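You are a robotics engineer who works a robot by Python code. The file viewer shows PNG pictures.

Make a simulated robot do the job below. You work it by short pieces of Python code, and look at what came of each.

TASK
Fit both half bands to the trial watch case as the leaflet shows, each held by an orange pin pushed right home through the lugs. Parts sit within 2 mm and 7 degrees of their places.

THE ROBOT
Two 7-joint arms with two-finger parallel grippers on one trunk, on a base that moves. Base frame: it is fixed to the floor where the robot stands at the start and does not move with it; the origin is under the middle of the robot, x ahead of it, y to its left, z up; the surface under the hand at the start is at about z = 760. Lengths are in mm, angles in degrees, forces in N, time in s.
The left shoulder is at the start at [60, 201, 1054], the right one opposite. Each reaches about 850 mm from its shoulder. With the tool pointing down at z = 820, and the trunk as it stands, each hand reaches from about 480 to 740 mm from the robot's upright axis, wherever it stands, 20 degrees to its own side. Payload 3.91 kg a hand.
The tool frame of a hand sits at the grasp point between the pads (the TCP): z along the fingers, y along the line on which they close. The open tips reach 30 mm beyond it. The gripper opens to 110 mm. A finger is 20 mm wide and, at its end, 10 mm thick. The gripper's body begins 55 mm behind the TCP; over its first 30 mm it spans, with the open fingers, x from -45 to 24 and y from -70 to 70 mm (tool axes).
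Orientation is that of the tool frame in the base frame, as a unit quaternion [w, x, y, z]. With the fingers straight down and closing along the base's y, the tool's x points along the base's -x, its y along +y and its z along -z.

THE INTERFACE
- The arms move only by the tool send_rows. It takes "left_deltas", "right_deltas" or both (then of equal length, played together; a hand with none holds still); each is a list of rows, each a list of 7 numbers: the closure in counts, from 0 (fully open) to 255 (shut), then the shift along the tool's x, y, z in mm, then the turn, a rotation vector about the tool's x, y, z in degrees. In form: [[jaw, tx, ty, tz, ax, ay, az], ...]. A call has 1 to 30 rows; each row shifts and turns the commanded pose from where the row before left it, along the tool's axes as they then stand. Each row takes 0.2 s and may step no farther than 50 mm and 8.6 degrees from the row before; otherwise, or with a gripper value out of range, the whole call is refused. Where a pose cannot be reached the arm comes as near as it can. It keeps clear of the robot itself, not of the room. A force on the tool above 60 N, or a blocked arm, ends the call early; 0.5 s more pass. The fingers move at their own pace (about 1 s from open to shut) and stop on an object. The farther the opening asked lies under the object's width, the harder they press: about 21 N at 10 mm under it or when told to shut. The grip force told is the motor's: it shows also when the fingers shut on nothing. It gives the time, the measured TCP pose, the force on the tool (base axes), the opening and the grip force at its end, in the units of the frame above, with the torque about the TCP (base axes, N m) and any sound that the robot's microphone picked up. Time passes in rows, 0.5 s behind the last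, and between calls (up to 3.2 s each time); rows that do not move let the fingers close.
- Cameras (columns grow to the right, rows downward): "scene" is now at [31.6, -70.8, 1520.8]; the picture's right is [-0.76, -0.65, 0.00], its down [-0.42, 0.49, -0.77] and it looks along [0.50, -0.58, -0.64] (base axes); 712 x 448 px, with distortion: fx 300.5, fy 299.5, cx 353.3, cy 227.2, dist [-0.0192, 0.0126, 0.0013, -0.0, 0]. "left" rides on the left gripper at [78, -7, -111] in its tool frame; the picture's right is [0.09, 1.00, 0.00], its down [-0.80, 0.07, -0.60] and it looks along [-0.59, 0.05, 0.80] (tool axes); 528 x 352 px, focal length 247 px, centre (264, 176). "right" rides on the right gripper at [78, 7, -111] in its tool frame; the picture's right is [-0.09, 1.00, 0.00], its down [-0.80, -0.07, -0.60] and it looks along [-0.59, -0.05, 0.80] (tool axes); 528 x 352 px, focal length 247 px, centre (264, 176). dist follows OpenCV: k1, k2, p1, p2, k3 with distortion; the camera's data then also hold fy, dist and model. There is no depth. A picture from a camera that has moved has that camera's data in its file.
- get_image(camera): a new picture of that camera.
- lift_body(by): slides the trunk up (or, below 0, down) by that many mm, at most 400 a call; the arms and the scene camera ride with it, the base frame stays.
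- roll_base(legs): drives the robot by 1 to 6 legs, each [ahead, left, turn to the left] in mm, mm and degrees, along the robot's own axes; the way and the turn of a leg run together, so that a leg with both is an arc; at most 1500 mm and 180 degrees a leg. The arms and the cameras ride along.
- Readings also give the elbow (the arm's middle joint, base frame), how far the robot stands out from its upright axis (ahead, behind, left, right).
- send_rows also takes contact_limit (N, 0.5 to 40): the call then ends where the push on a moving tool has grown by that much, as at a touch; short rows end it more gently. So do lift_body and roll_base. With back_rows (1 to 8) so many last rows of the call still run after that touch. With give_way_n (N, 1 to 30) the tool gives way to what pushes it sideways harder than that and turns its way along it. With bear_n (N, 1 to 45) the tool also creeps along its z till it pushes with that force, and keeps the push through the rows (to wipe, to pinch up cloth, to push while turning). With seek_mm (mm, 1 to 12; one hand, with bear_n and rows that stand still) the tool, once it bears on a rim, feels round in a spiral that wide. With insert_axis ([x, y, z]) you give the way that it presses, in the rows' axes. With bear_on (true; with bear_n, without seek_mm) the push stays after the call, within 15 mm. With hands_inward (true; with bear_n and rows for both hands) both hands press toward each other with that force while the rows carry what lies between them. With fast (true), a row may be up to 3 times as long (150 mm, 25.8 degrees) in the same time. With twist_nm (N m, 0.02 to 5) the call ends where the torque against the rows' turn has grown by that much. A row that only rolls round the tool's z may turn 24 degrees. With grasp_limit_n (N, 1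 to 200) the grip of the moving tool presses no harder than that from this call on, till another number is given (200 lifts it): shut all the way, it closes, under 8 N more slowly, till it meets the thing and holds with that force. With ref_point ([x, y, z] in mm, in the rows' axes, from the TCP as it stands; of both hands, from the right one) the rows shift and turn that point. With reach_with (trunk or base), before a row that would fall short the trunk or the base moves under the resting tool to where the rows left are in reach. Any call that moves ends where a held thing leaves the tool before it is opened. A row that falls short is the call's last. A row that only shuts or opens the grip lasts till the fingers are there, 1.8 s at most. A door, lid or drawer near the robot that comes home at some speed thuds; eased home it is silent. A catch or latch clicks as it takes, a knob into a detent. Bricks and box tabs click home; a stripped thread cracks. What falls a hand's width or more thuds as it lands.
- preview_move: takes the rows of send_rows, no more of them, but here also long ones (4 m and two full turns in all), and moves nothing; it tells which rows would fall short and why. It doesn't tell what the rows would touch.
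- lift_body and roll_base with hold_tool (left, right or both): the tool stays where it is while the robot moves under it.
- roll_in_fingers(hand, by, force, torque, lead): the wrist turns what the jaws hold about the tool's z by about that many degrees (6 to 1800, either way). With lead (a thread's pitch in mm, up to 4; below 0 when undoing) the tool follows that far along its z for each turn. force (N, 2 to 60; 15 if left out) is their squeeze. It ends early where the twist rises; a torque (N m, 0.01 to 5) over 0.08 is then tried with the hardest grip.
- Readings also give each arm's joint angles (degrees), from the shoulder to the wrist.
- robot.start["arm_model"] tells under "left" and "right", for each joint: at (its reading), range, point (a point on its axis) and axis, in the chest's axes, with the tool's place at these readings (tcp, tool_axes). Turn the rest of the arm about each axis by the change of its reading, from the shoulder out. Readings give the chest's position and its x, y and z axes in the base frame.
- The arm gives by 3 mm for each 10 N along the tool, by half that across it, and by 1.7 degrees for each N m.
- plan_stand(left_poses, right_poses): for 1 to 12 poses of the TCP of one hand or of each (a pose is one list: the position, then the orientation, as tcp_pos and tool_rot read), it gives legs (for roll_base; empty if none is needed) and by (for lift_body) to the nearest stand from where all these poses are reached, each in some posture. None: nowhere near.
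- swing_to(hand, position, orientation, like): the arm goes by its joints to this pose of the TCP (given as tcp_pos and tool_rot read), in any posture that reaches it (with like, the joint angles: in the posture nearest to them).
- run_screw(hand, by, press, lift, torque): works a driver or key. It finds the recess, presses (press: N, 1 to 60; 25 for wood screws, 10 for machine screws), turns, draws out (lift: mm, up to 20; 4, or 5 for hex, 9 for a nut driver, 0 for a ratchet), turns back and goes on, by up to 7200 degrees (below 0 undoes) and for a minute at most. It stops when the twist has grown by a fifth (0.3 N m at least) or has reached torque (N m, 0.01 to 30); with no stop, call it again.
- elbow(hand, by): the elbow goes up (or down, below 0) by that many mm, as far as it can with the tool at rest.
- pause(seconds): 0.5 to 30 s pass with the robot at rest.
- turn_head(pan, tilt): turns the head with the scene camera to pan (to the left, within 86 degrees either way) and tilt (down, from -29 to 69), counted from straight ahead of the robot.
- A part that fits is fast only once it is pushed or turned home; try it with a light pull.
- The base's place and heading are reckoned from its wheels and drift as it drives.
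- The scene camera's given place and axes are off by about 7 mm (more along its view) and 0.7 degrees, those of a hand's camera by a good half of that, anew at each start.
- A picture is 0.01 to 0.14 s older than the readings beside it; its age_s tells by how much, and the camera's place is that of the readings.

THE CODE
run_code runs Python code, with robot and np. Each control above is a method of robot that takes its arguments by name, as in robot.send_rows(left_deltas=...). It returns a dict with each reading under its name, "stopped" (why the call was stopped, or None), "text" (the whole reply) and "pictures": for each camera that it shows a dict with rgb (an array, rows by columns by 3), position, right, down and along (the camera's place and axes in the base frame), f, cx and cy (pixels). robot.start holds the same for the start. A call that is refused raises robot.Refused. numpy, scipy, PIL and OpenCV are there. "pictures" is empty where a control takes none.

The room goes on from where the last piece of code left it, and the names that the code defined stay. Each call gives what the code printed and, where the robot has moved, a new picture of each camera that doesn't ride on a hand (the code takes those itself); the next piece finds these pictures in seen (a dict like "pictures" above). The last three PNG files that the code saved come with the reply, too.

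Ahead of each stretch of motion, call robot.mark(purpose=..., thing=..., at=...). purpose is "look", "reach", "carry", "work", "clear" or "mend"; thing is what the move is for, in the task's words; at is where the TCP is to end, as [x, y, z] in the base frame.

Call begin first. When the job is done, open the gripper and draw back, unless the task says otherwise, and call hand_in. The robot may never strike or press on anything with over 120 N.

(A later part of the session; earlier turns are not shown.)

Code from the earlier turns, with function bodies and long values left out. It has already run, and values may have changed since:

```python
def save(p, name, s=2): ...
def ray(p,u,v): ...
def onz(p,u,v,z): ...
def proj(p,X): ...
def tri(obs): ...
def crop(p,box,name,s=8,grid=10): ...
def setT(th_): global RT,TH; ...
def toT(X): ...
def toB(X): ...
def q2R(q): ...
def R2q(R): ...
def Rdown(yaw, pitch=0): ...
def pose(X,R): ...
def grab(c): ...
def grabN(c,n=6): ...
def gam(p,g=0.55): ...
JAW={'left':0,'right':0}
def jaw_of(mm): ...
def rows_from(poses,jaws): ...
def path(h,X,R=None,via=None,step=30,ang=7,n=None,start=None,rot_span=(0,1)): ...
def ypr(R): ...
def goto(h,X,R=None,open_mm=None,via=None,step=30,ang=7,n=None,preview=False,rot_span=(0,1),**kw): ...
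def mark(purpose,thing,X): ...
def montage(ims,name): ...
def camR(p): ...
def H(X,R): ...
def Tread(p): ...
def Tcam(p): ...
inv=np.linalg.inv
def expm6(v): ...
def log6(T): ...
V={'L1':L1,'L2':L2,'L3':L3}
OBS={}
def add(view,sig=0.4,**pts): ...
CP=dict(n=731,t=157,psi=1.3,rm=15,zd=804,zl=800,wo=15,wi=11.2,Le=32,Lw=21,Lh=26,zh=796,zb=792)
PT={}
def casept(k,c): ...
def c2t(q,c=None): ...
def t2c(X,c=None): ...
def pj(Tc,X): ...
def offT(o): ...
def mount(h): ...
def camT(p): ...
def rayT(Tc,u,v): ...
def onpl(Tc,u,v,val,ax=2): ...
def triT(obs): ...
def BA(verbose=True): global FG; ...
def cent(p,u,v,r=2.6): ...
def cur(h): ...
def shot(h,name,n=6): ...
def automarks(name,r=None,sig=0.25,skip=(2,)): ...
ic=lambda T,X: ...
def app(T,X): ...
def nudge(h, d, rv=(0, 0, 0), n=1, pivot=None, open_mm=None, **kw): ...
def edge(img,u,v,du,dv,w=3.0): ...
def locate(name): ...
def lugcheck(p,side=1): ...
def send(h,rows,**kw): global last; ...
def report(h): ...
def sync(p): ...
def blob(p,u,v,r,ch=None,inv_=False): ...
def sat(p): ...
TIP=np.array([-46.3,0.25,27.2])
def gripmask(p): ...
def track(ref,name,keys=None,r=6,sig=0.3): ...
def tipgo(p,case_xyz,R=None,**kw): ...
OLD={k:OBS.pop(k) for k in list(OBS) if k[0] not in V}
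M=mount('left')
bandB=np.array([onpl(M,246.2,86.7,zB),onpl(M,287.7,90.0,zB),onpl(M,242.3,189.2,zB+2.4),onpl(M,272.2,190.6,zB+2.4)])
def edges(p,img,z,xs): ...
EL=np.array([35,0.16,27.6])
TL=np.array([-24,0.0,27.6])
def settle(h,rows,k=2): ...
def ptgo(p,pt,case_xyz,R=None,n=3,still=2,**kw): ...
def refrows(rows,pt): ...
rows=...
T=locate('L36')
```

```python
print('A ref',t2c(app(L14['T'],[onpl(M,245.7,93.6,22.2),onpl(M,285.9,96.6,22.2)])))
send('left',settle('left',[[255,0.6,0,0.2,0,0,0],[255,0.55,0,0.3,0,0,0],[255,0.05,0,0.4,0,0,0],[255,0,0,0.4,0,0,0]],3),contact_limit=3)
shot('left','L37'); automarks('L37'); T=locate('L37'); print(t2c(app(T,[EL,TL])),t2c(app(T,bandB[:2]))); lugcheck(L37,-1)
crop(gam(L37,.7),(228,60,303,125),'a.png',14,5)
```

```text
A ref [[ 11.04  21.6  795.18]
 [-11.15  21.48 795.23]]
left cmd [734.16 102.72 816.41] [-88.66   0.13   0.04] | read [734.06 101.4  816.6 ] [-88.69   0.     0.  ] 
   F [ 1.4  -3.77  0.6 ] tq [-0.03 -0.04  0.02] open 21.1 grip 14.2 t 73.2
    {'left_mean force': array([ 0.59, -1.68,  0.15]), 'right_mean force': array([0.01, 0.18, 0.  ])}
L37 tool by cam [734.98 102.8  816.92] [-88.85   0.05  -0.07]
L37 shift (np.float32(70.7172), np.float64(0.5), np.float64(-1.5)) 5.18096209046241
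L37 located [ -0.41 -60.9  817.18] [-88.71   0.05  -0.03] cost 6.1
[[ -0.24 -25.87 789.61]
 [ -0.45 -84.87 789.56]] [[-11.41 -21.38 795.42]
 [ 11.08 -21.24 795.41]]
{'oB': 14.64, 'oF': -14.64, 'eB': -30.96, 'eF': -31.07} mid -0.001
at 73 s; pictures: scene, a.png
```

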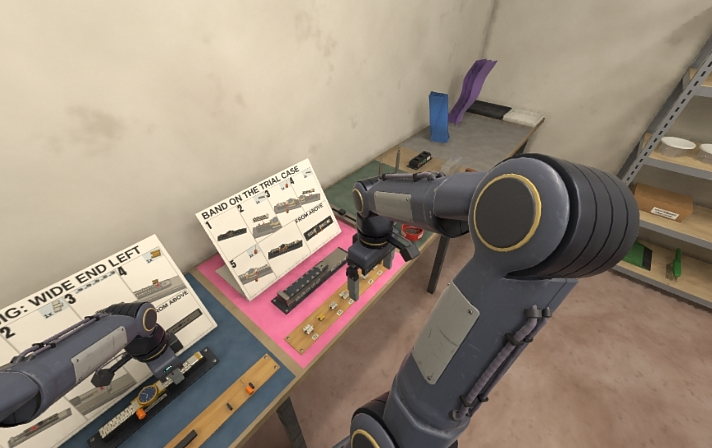

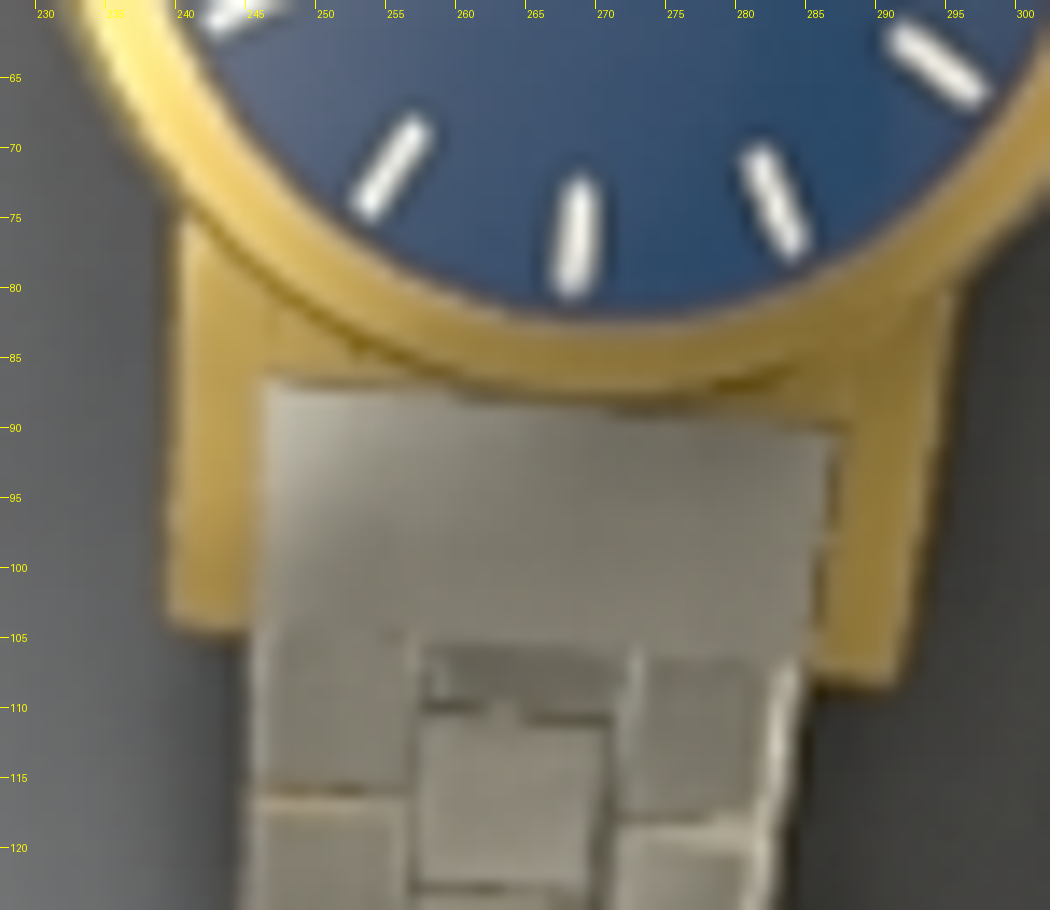

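```python
sync(L37);X0,_=cur('left')
mark('clear','half band with clasp',X0+[0,0,22])
j=jaw_of(28)
send('left',[[j,0,0,0,0,0,0],[j,0,0,-4,0,0,0],[j,0,0,-9,0,0,0],[j,0,0,-9,0,0,0]])
shot('left','L38'); automarks('L38'); T=locate('L38'); sync(L38)
crop(gam(L38,.7),(215,50,315,215),'a.png',7)
g1=np.array([571.2,4.0,794.3])
mark('reach','second orange pin',g1)
goto('left',g1+[0,0,24],Rdown(1.9),open_mm=24,via=[[670,65,860],[575,6,850]],ang=8,rot_span=(0,0.92))
shot('left','L39'); save(L39,'b.png',2); crop(L39,(225,110,300,200),'c.png',14,5)
```

```text
left cmd [733.97 102.07 839.18] [-88.71   0.05  -0.03] | read [733.15 101.01 839.6 ] [-88.69   0.04  -0.11] 
   F [-0.01  0.42  0.  ] tq [0.01 0.01 0.01] open 28.5 grip 0.0 t 75.0
L38 tool by cam [734.24 102.85 838.02] [-88.78   0.05  -0.1 ]
L38 shift (np.float32(69.50821), np.float64(0.5), np.float64(0.5)) 4.538635759052724
L38 located [ -0.56 -60.71 839.13] [-88.71   0.06  -0.1 ] cost 6.6
left cmd [571.2   4.  818.3] [1.9 0.  0. ] | read [572.54   3.29 817.3 ] [2.13 0.   0.  ] 
   F [ 0.59 -0.69 -0.9 ] tq [-0.01  0.01 -0.04] open 24.6 grip 0.0 t 78.4
L39 tool by cam [572.29   3.26 819.22] [ 2.13 -0.    0.12]
at 78 s; pictures: scene, a.png, b.png, c.png
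```

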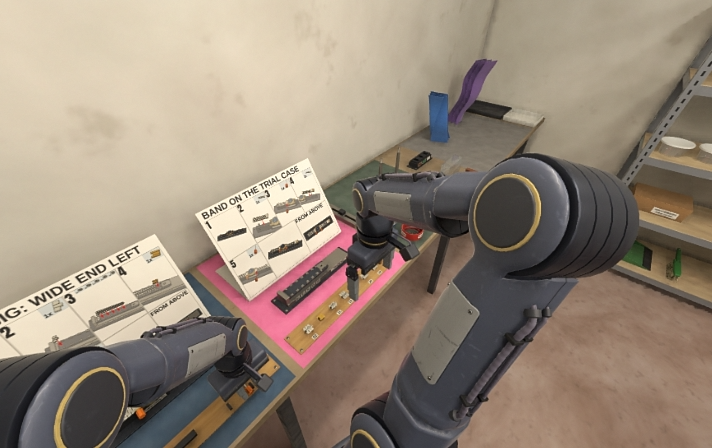

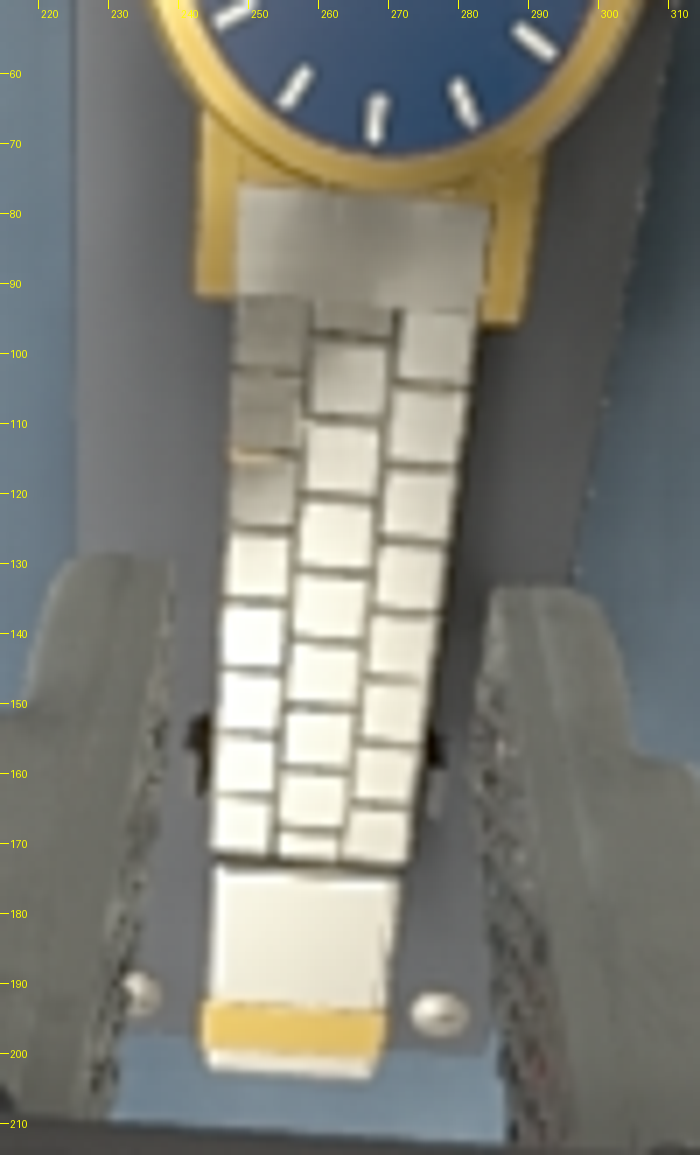

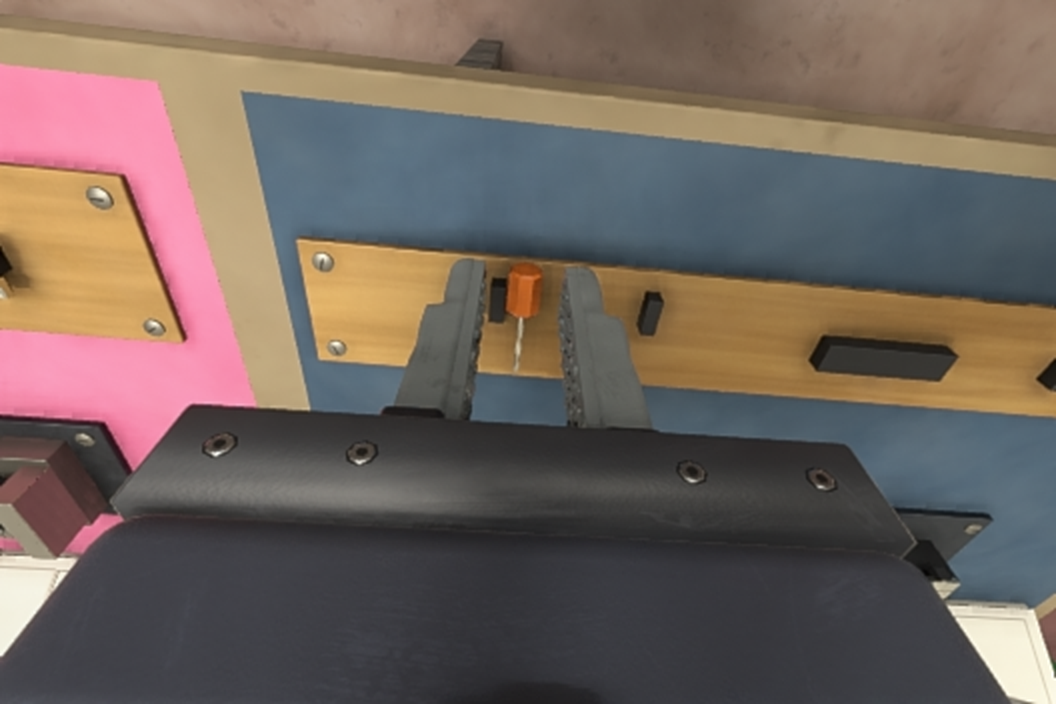

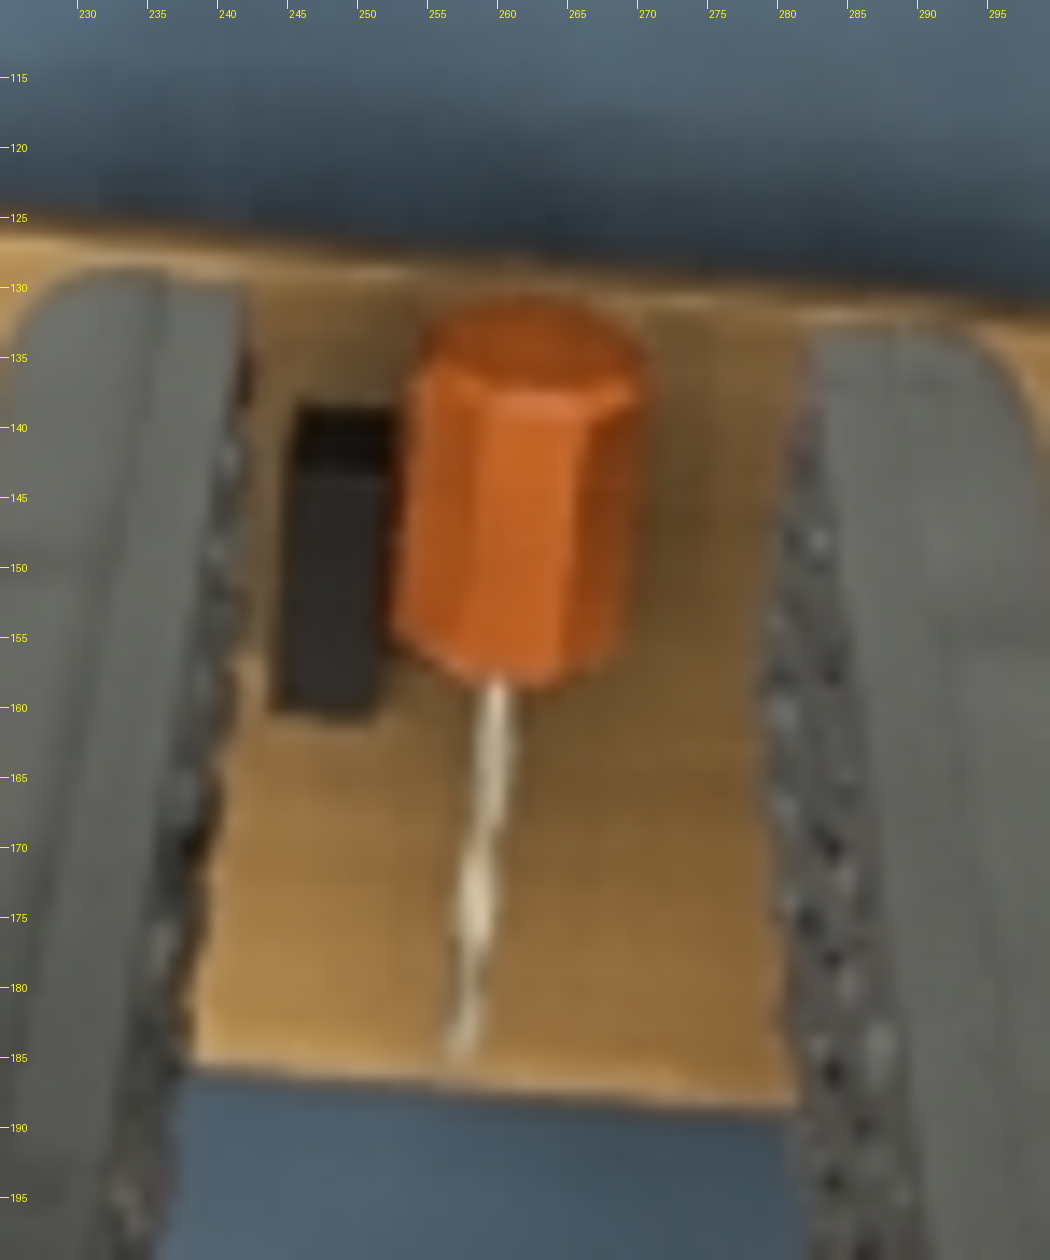

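```python
for k in ['L32','L34','L35','L36','L37']: V.pop(k,None)
OLD.update({k:OBS.pop(k) for k in list(OBS) if k[0] not in V})
V['L39']=L39;L39['loose']=3.5
montage([crop(L39,(142,112,182,187),'t1.jpg',10,5),crop(gam(L39,.7),(312,140,342,175),'t1.jpg',14,5),crop(gam(L39,.7),(400,160,485,197),'t1.jpg',10,5)],'a.png')
add('L39',sFR=blob(L39,161,130.5,8,sat(L39)),sBR=blob(L39,168,173.5,7,sat(L39)),pk2=blob(L39,49.5,98.5,9,sat(L39)),pk1=blob(L39,76.5,163,8,sat(L39)),
    r1bF=(245.4,138.3),r1tF=(244.9,143.2),r1tB=(243.7,160.5),pin1tip=(257.3,185.6))
BA(0)
zb=(PT['bcBR'][2]+PT['bcFR'][2])/2
for k in ['r1bF','r1tF','r1tB','pin1tip','p1hf']: print(k,PT[k])
Tc=camT(L39);print(zb,L39['T'][:3,3],ypr(L39['T'][:3,:3]))
for uv in [(257.3,185.6),(260,160),(262.6,134)]: print(onpl(Tc,*uv,zb+6.3))
print([ (k,pj(Tc,PT[k])) for k in ['bcFR','bcBR','r2FR','r2FL','r2BL','r2BR','raFR','raFL','raBL','raBR']])
```

```text
r1bF [582.33  -7.88 762.1 ]
r1tF [582.36  -7.98 769.25]
r1tB [597.88  -7.63 769.59]
pin1tip [622.09   5.43 768.96]
p1hf [591.94   4.56 769.32]
762.0644395233427 [572.04   3.07 817.86] [1.97 0.03 0.12]
[622.37   5.58 768.36]
[596.49   4.98 768.36]
[573.84   4.36 768.36]
[('bcFR', array([147.24, 119.68])), ('bcBR', array([158.66, 180.56])), ('r2FR', array([323.96, 149.82])), ('r2FL', array([331.33, 150.31])), ('r2BL', array([326.72, 168.  ])), ('r2BR', array([319.48, 167.36])), ('raFR', array([415.1, 172.3])), ('raFL', array([479.07, 176.86])), ('raBL', array([469.62, 191.09])), ('raBR', array([407.57, 185.82]))]
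at 78 s; pictures: a.png
```

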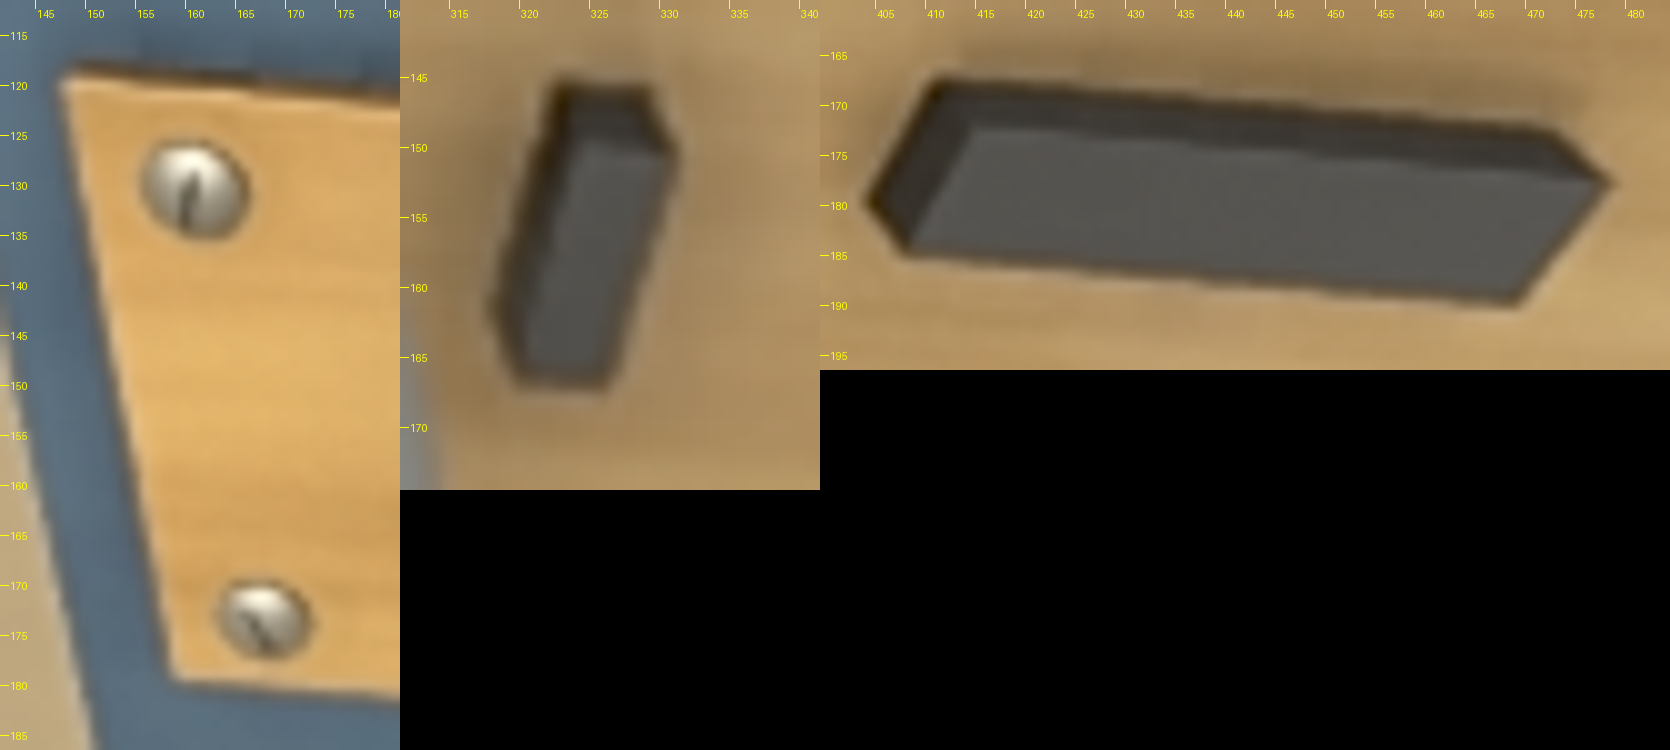

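```python
add('L39',bcFR=(147.3,119.1),bcBR=(158.8,179.7),r2FR=(324,149.5),r2FL=(331.4,150.3),r2BL=(326.5,167.6),r2BR=(319.7,167.3),raFR=(414.7,171.9),raFL=(479.1,177.5),raBL=(469.5,190.5),raBR=(407.8,185.3))
BA(0); sync(L39); print(L39['T'][:3,3],PT['r1tF'],PT['pin1tip'])
g1=np.array([571.0,4.4,794.6])
goto('left',g1,Rdown(1.45),open_mm=20,via=[g1+[0,0,12]],n=5,contact_limit=3)
shot('left','L40'); T=track(L39,'L40',keys=['sFR','sBR','bcFR','bcBR','pk1','pk2','r2FR','r2BL','raFR','raFL','raBL','raBR'],r=7)
print(T[:3,3]); print('rest',ic(T,PT['r1tF']),'tip',ic(T,PT['pin1tip']),'board',ic(T,PT['r1bF']))
crop(gam(L40,.7),(230,125,295,215),'a.png',14,5)
```

```text
[572.12   3.07 818.03] [582.4   -7.99 769.37] [622.07   5.46 769.25]
left cmd [571.    4.4 794.6] [1.45 0.   0.  ] | read [571.78   4.82 795.4 ] [ 1.62 -0.24 -0.27] 
   F [-0.1   0.92  0.  ] tq [-0.01  0.02  0.  ] open 19.4 grip 0.1 t 79.8
L40 tool by cam [570.88   3.86 794.75] [ 1.52 -0.12 -0.14]
L40 located [-165.6  -154.45  794.64] [ 1.4  -0.14 -0.14] cost 20.3
L40 located [-165.6  -154.45  794.64] [ 1.4  -0.14 -0.14] cost 20.2
tracked 12
[571.13   4.62 794.64]
rest [-10.9  -12.82  25.33] tip [-50.88  -0.34  25.52] board [-10.87 -12.74  32.42]
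at 80 s; pictures: scene, a.png
```

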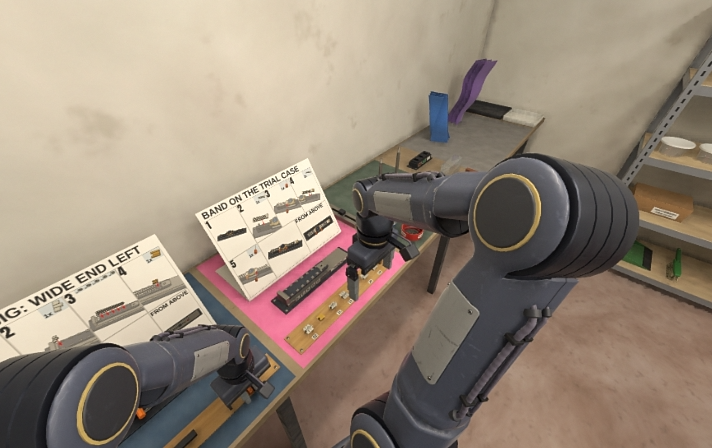

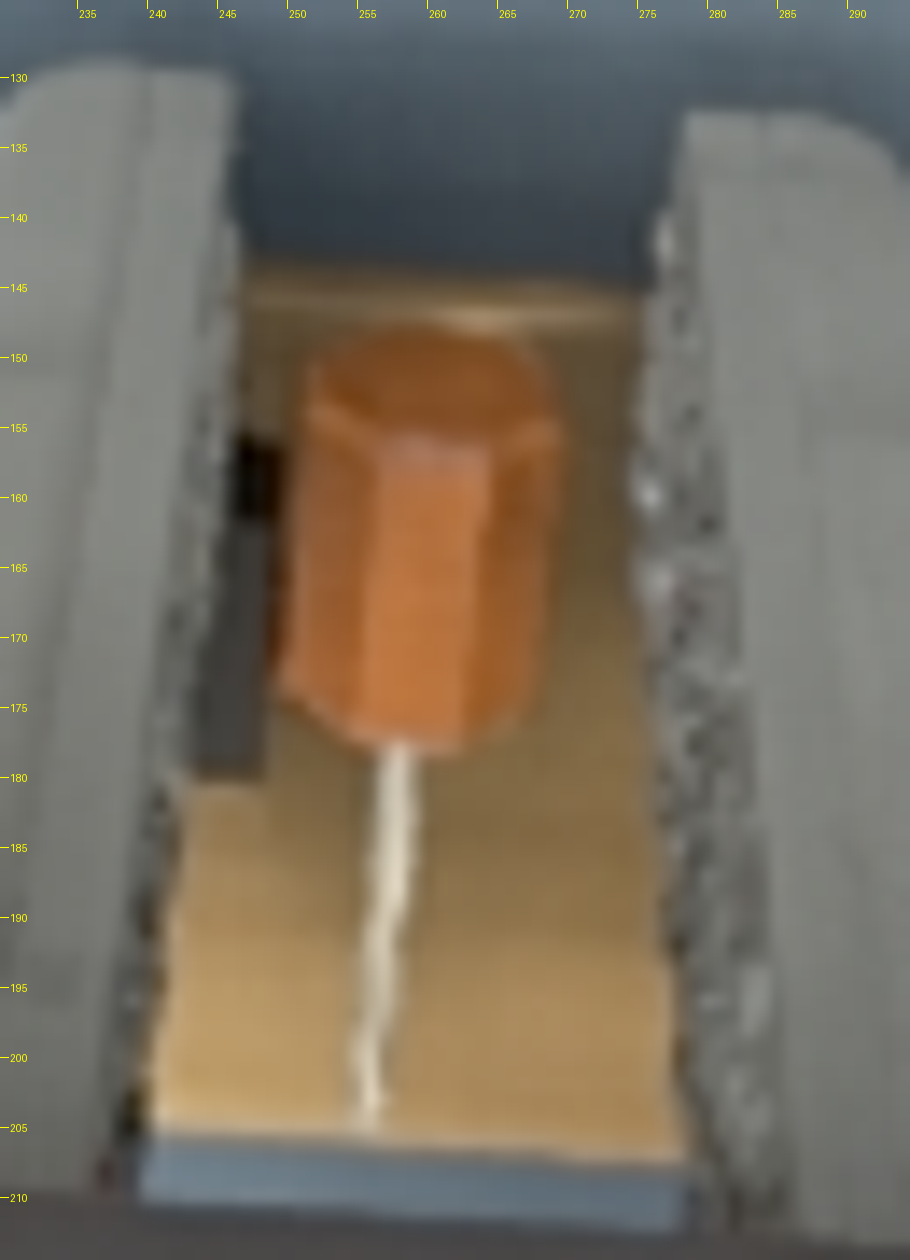

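```python
send('left',[[255,0,0,0,0,0,0],[255,0,0,0,0,0,0]],grasp_limit_n=200)
shot('left','L41'); montage([crop(gam(p,.7),(240,135,280,215),'t1.jpg',14,5) for p in (L40,L41)],'a.png')
```

```text
left cmd [571.    4.4 794.6] [1.45 0.   0.  ] | read [571.93   4.68 795.6 ] [ 1.62 -0.19 -0.17] 
   F [-0.22  0.2   0.3 ] tq [-0.02  0.03  0.  ] open 10.9 grip 21.2 t 80.5
    {'left_mean force': array([-0.31, -0.17,  0.07]), 'right_mean force': array([ 0.14,  0.14, -0.04])}
L41 tool by cam [571.01   3.81 794.95] [ 1.51 -0.04 -0.09]
at 81 s; pictures: scene, a.png
```

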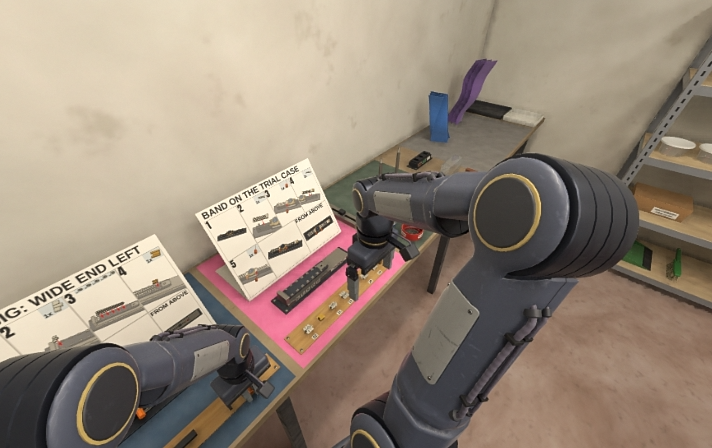

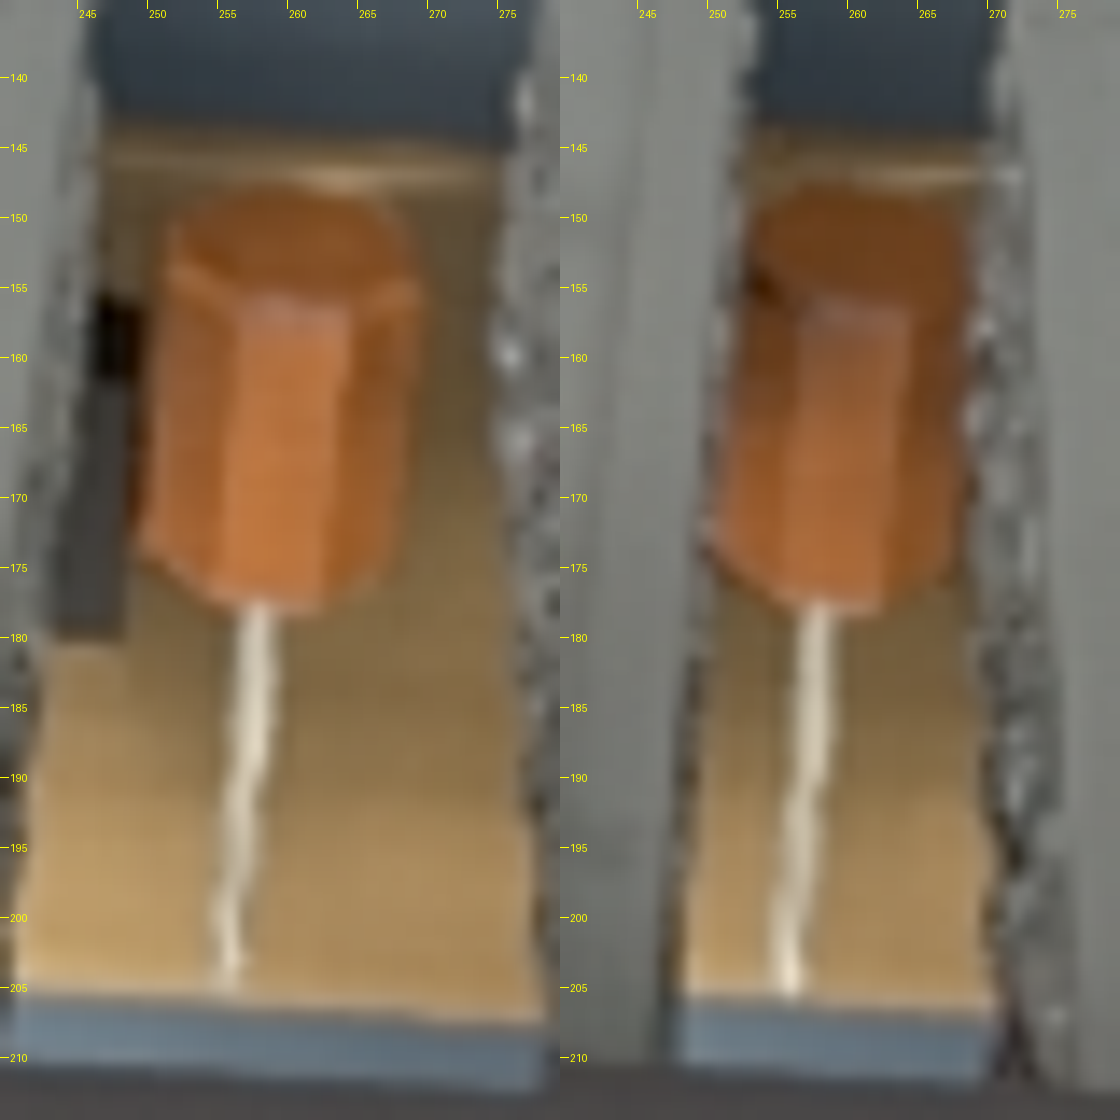

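```python
sync(L40); X0,_=cur('left')
TIP1=TIP.copy(); TIP=onpl(mount('left'),255.8,204.9,26.2); print(TIP)
R=Rdown(CP['psi']); tg=c2t([-21.0,-26.42,792.4])-R@TIP
mark('carry','second orange pin',tg)
goto('left',tg,R,via=[X0+[-2,0,60],[610,110,835],tg+[-25,0,2]],step=22)
shot('left','L42');L42['pin']=TIP; save(L42,'a.png',3); crop(gam(L42,.7),(235,140,285,215),'b.png',16,5)
```

```text
[-50.8    0.01  26.2 ]
left cmd [661.9 134.8 818.6] [1.35 0.   0.  ] | read [661.6  135.78 818.8 ] [ 1.62 -0.19 -0.17] 
   F [ 0.1  -0.78  0.1 ] tq [ 0.01  0.02 -0.01] open 10.9 grip 21.0 t 83.6
L42 tool by cam [661.08 135.25 816.98] [ 1.56 -0.14 -0.13]
at 84 s; pictures: scene, a.png, b.png
```

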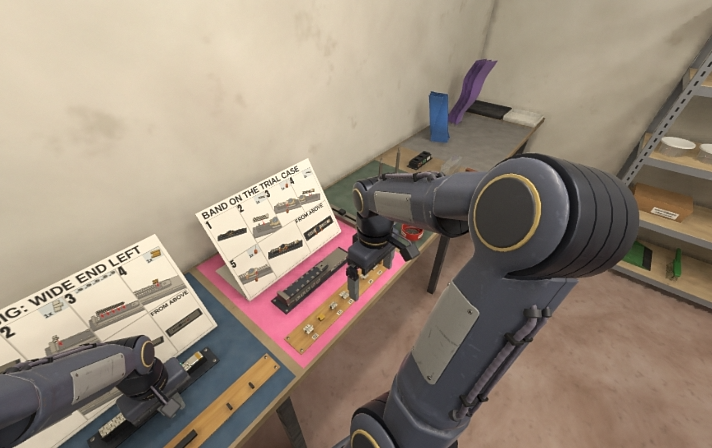

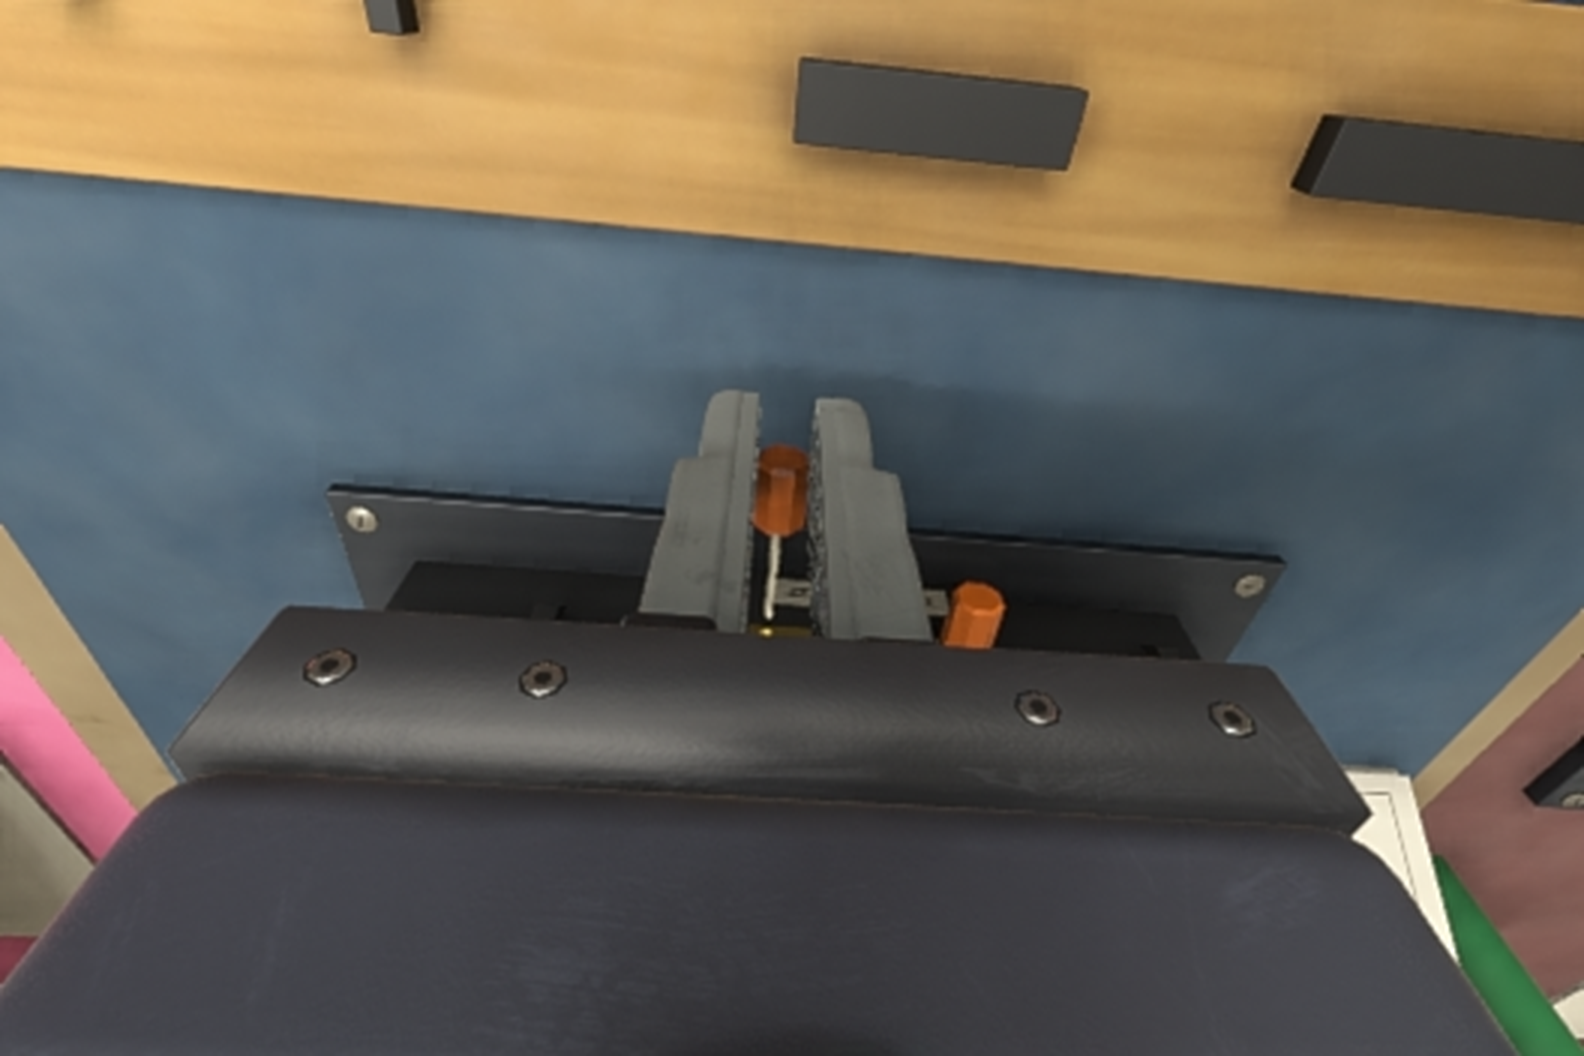

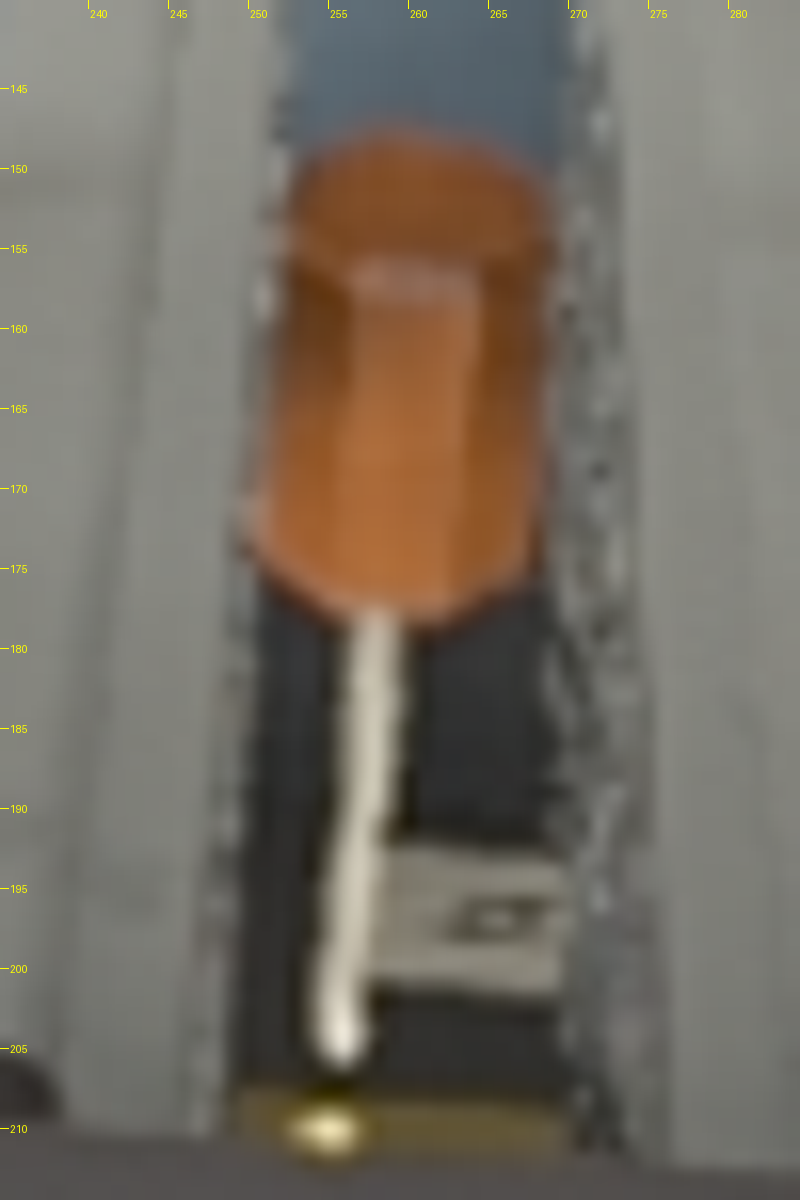

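```python
def quad(p,c,img=None):
    img=p['flt'].mean(2) if img is None else img; c=np.array(c,float); L=[]
    for a,b in zip(c,np.roll(c,-1,0)):
        d=(b-a)/np.linalg.norm(b-a); nn=np.array([-d[1],d[0]])
        e=np.array([edge(img,*(a+(b-a)*s),*nn) for s in np.linspace(.12,.88,25)])
        m=e.mean(0); n2=np.linalg.svd(e-m)[2][1]; L.append(np.r_[n2,-n2@m])
    out=[np.cross(L[i-1],L[i]) for i in range(4)]; return [(float(o[0]/o[2]),float(o[1]/o[2])) for o in out]
V['L42']=L42;L42['loose']=3.5
q=quad(L42,[(266.7,18.7),(362.5,30),(355,56.5),(264.2,47)]);q20=quad(L20,[OBS[('L20',k)][:2] for k in('raFR','raFL','raBL','raBR')]);print(q,q20)
add('L42',0.3,**dict(zip(('raFR','raFL','raBL','raBR'),q)));add('L20',0.3,**dict(zip(('raFR','raFL','raBL','raBR'),q20)))
print(blob(L20,53,164.6,8),blob(L20,358.4,188.1,7.5))
add('L42',0.3,fFR=blob(L42,120.5,173,8),fFL=blob(L42,416,194.5,7.5))
add('L42',RF_b=(249.2,207.4),RF_h=(255,210.4))
T=locate('L42'); print('tip',t2c(app(T,TIP))); print([(k,pj(camT(L42),PT[k])) for k in('lbL','ltL','lbR','ltR','r2BR','r2BL')])
T20=locate('L20'); print('tip20',t2c(app(T20,TIP1)))
montage([crop(gam(L42,.7),(300,188,340,218),'t1.jpg',20,5),crop(gam(L42,.7),(112,0,147,20),'t1.jpg',20,5)],'a.png')
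```

```text
[(265.9905865417114, 18.230084146470464), (363.29110303750264, 28.866025281096306), (355.3119961028452, 56.85007034024545), (263.69622990658826, 47.44730830275682)] [(166.79800465800457, 1.7819894673238523), (268.9272615986224, 12.888493832490008), (266.25124678014095, 42.60249989511362), (170.3645371824693, 32.53586201648975)]
(52.74065603975118, 164.5188748683629) (358.4199508078353, 188.2075185069143)
L42 located [-72.44 -26.2  817.86] [ 1.58 -0.2  -0.22] cost 10.3
tip [-21.54 -26.09 791.83]
[('lbL', array([314.34, 196.01])), ('ltL', array([316.83, 204.78])), ('lbR', array([256.89, 191.71])), ('ltR', array([257.24, 200.77])), ('r2BR', array([123.26,   9.72])), ('r2BL', array([133.96,  10.72]))]
L20 located [-69.67  27.31 818.06] [ 1.51 -0.12 -0.33] cost 12.0
tip20 [-23.32  27.54 790.96]
at 84 s; pictures: a.png
```

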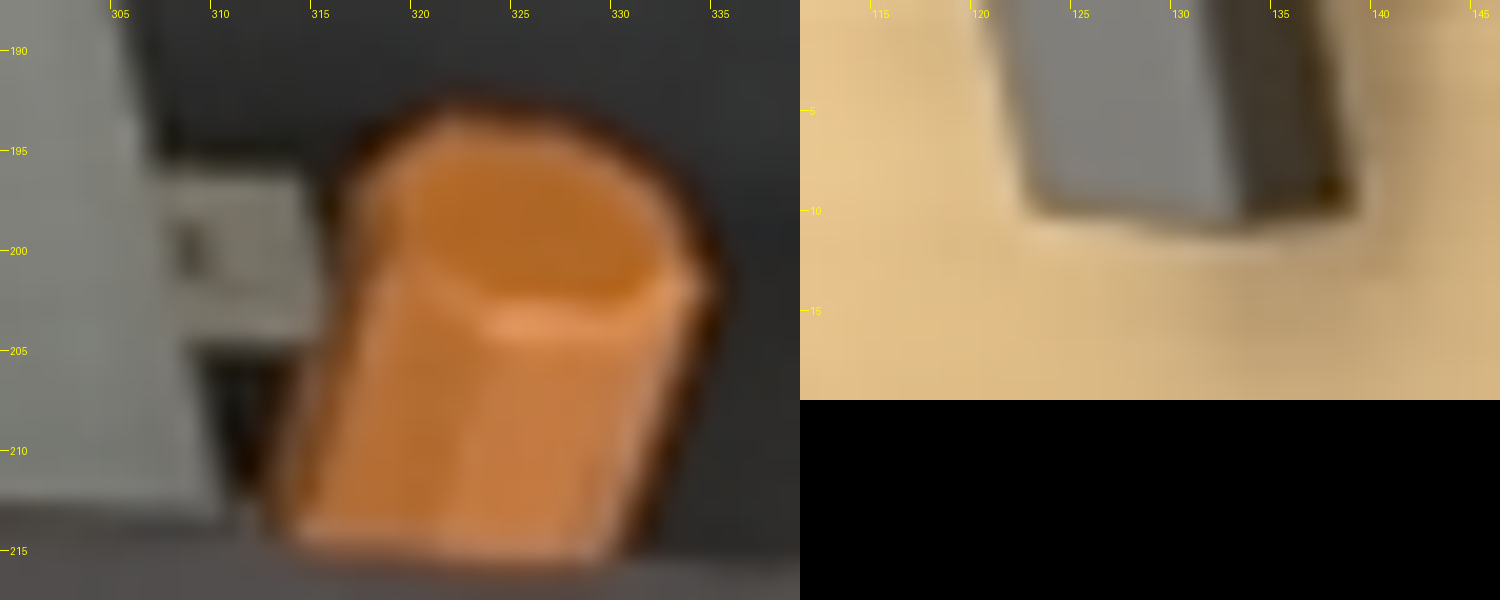

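```python
add('L42',lbL=(314.6,196.2),r2BR=(123,10.3),r2BL=(134,11.3)); locate('L42')
ptgo(L42,TIP,[-16.7,-26.42,792.1],Rdown(CP['psi']+0.05),n=3,contact_limit=3)
shot('left','L43');L43['pin']=TIP; T=track(L42,'L43'); print('tip',t2c(app(T,TIP)))
crop(gam(L43,.7),(235,175,285,215),'a.png',22,5)
```

```text
L42 located [-72.52 -26.23 817.82] [ 1.54 -0.21 -0.22] cost 11.8
left cmd [666.2  134.86 818.3 ] [1.4 0.  0. ] | read [666.35 135.45 819.2 ] [1.11 0.24 0.27] 
   F [-0.12 -0.57 -0.1 ] tq [ 0.   -0.01  0.01] open 10.9 grip 20.8 t 84.7
    {'left_mean force': array([0.23, 0.52, 0.31]), 'right_mean force': array([-0.32, -0.1 , -0.05])}
L43 tool by cam [666.57 135.2  818.86] [0.94 0.2  0.32]
L43 located [-67.35 -26.11 818.88] [1.09 0.2  0.18] cost 7.9
L43 located [-67.43 -26.14 818.88] [1.05 0.19 0.19] cost 8.9
tracked 8
tip [-16.71 -26.3  792.51]
at 85 s; pictures: scene, a.png
```

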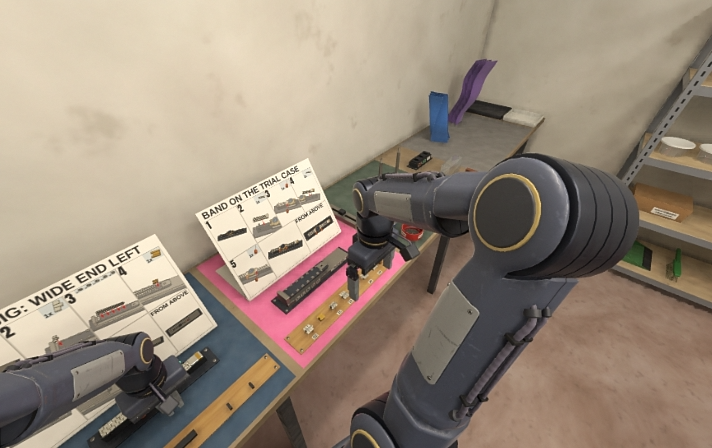

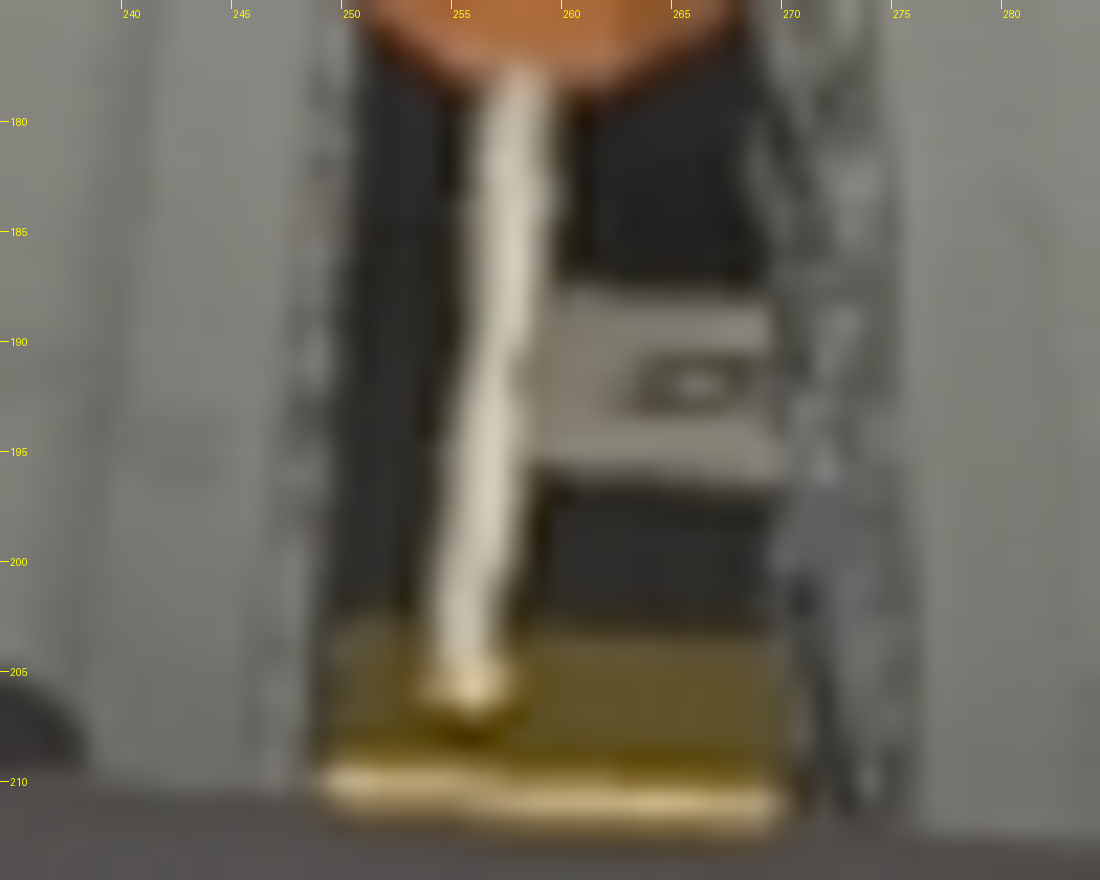

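```python
mark('work','second orange pin',c2t([-35.2,-26.4,818.4]))
send('left',[[255,-1.2,0,0.25,0,0,0]]+[[255,-1.2,0,0,0,0,0]]*7+[[255,0,0,0,0,0,0]]*2,contact_limit=3)
shot('left','L44');L44['pin']=TIP; T=track(L43,'L44'); print('tip',t2c(app(T,TIP)))
crop(gam(L44,.7),(235,135,285,215),'a.png',16,5)
```

```text
left cmd [675.79 135.09 818.05] [1.4 0.  0. ] | read [677.04 135.31 818.6 ] [1.11 0.34 0.23] 
   F [-0.44  0.41 -1.  ] tq [0.06 0.04 0.04] open 10.9 grip 20.8 t 86.9
    {'left_mean force': array([-0.26,  0.56, -0.65]), 'right_mean force': array([-0.06,  0.18, -0.18])}
L44 tool by cam [676.25 134.28 817.74] [1.07 0.29 0.29]
L44 located [-58.08 -26.42 818.4 ] [1.14 0.3  0.22] cost 6.5
L44 located [-58.07 -26.42 818.4 ] [1.14 0.3  0.22] cost 6.4
tracked 4
tip [ -7.41 -26.5  791.93]
at 87 s; pictures: scene, a.png
```

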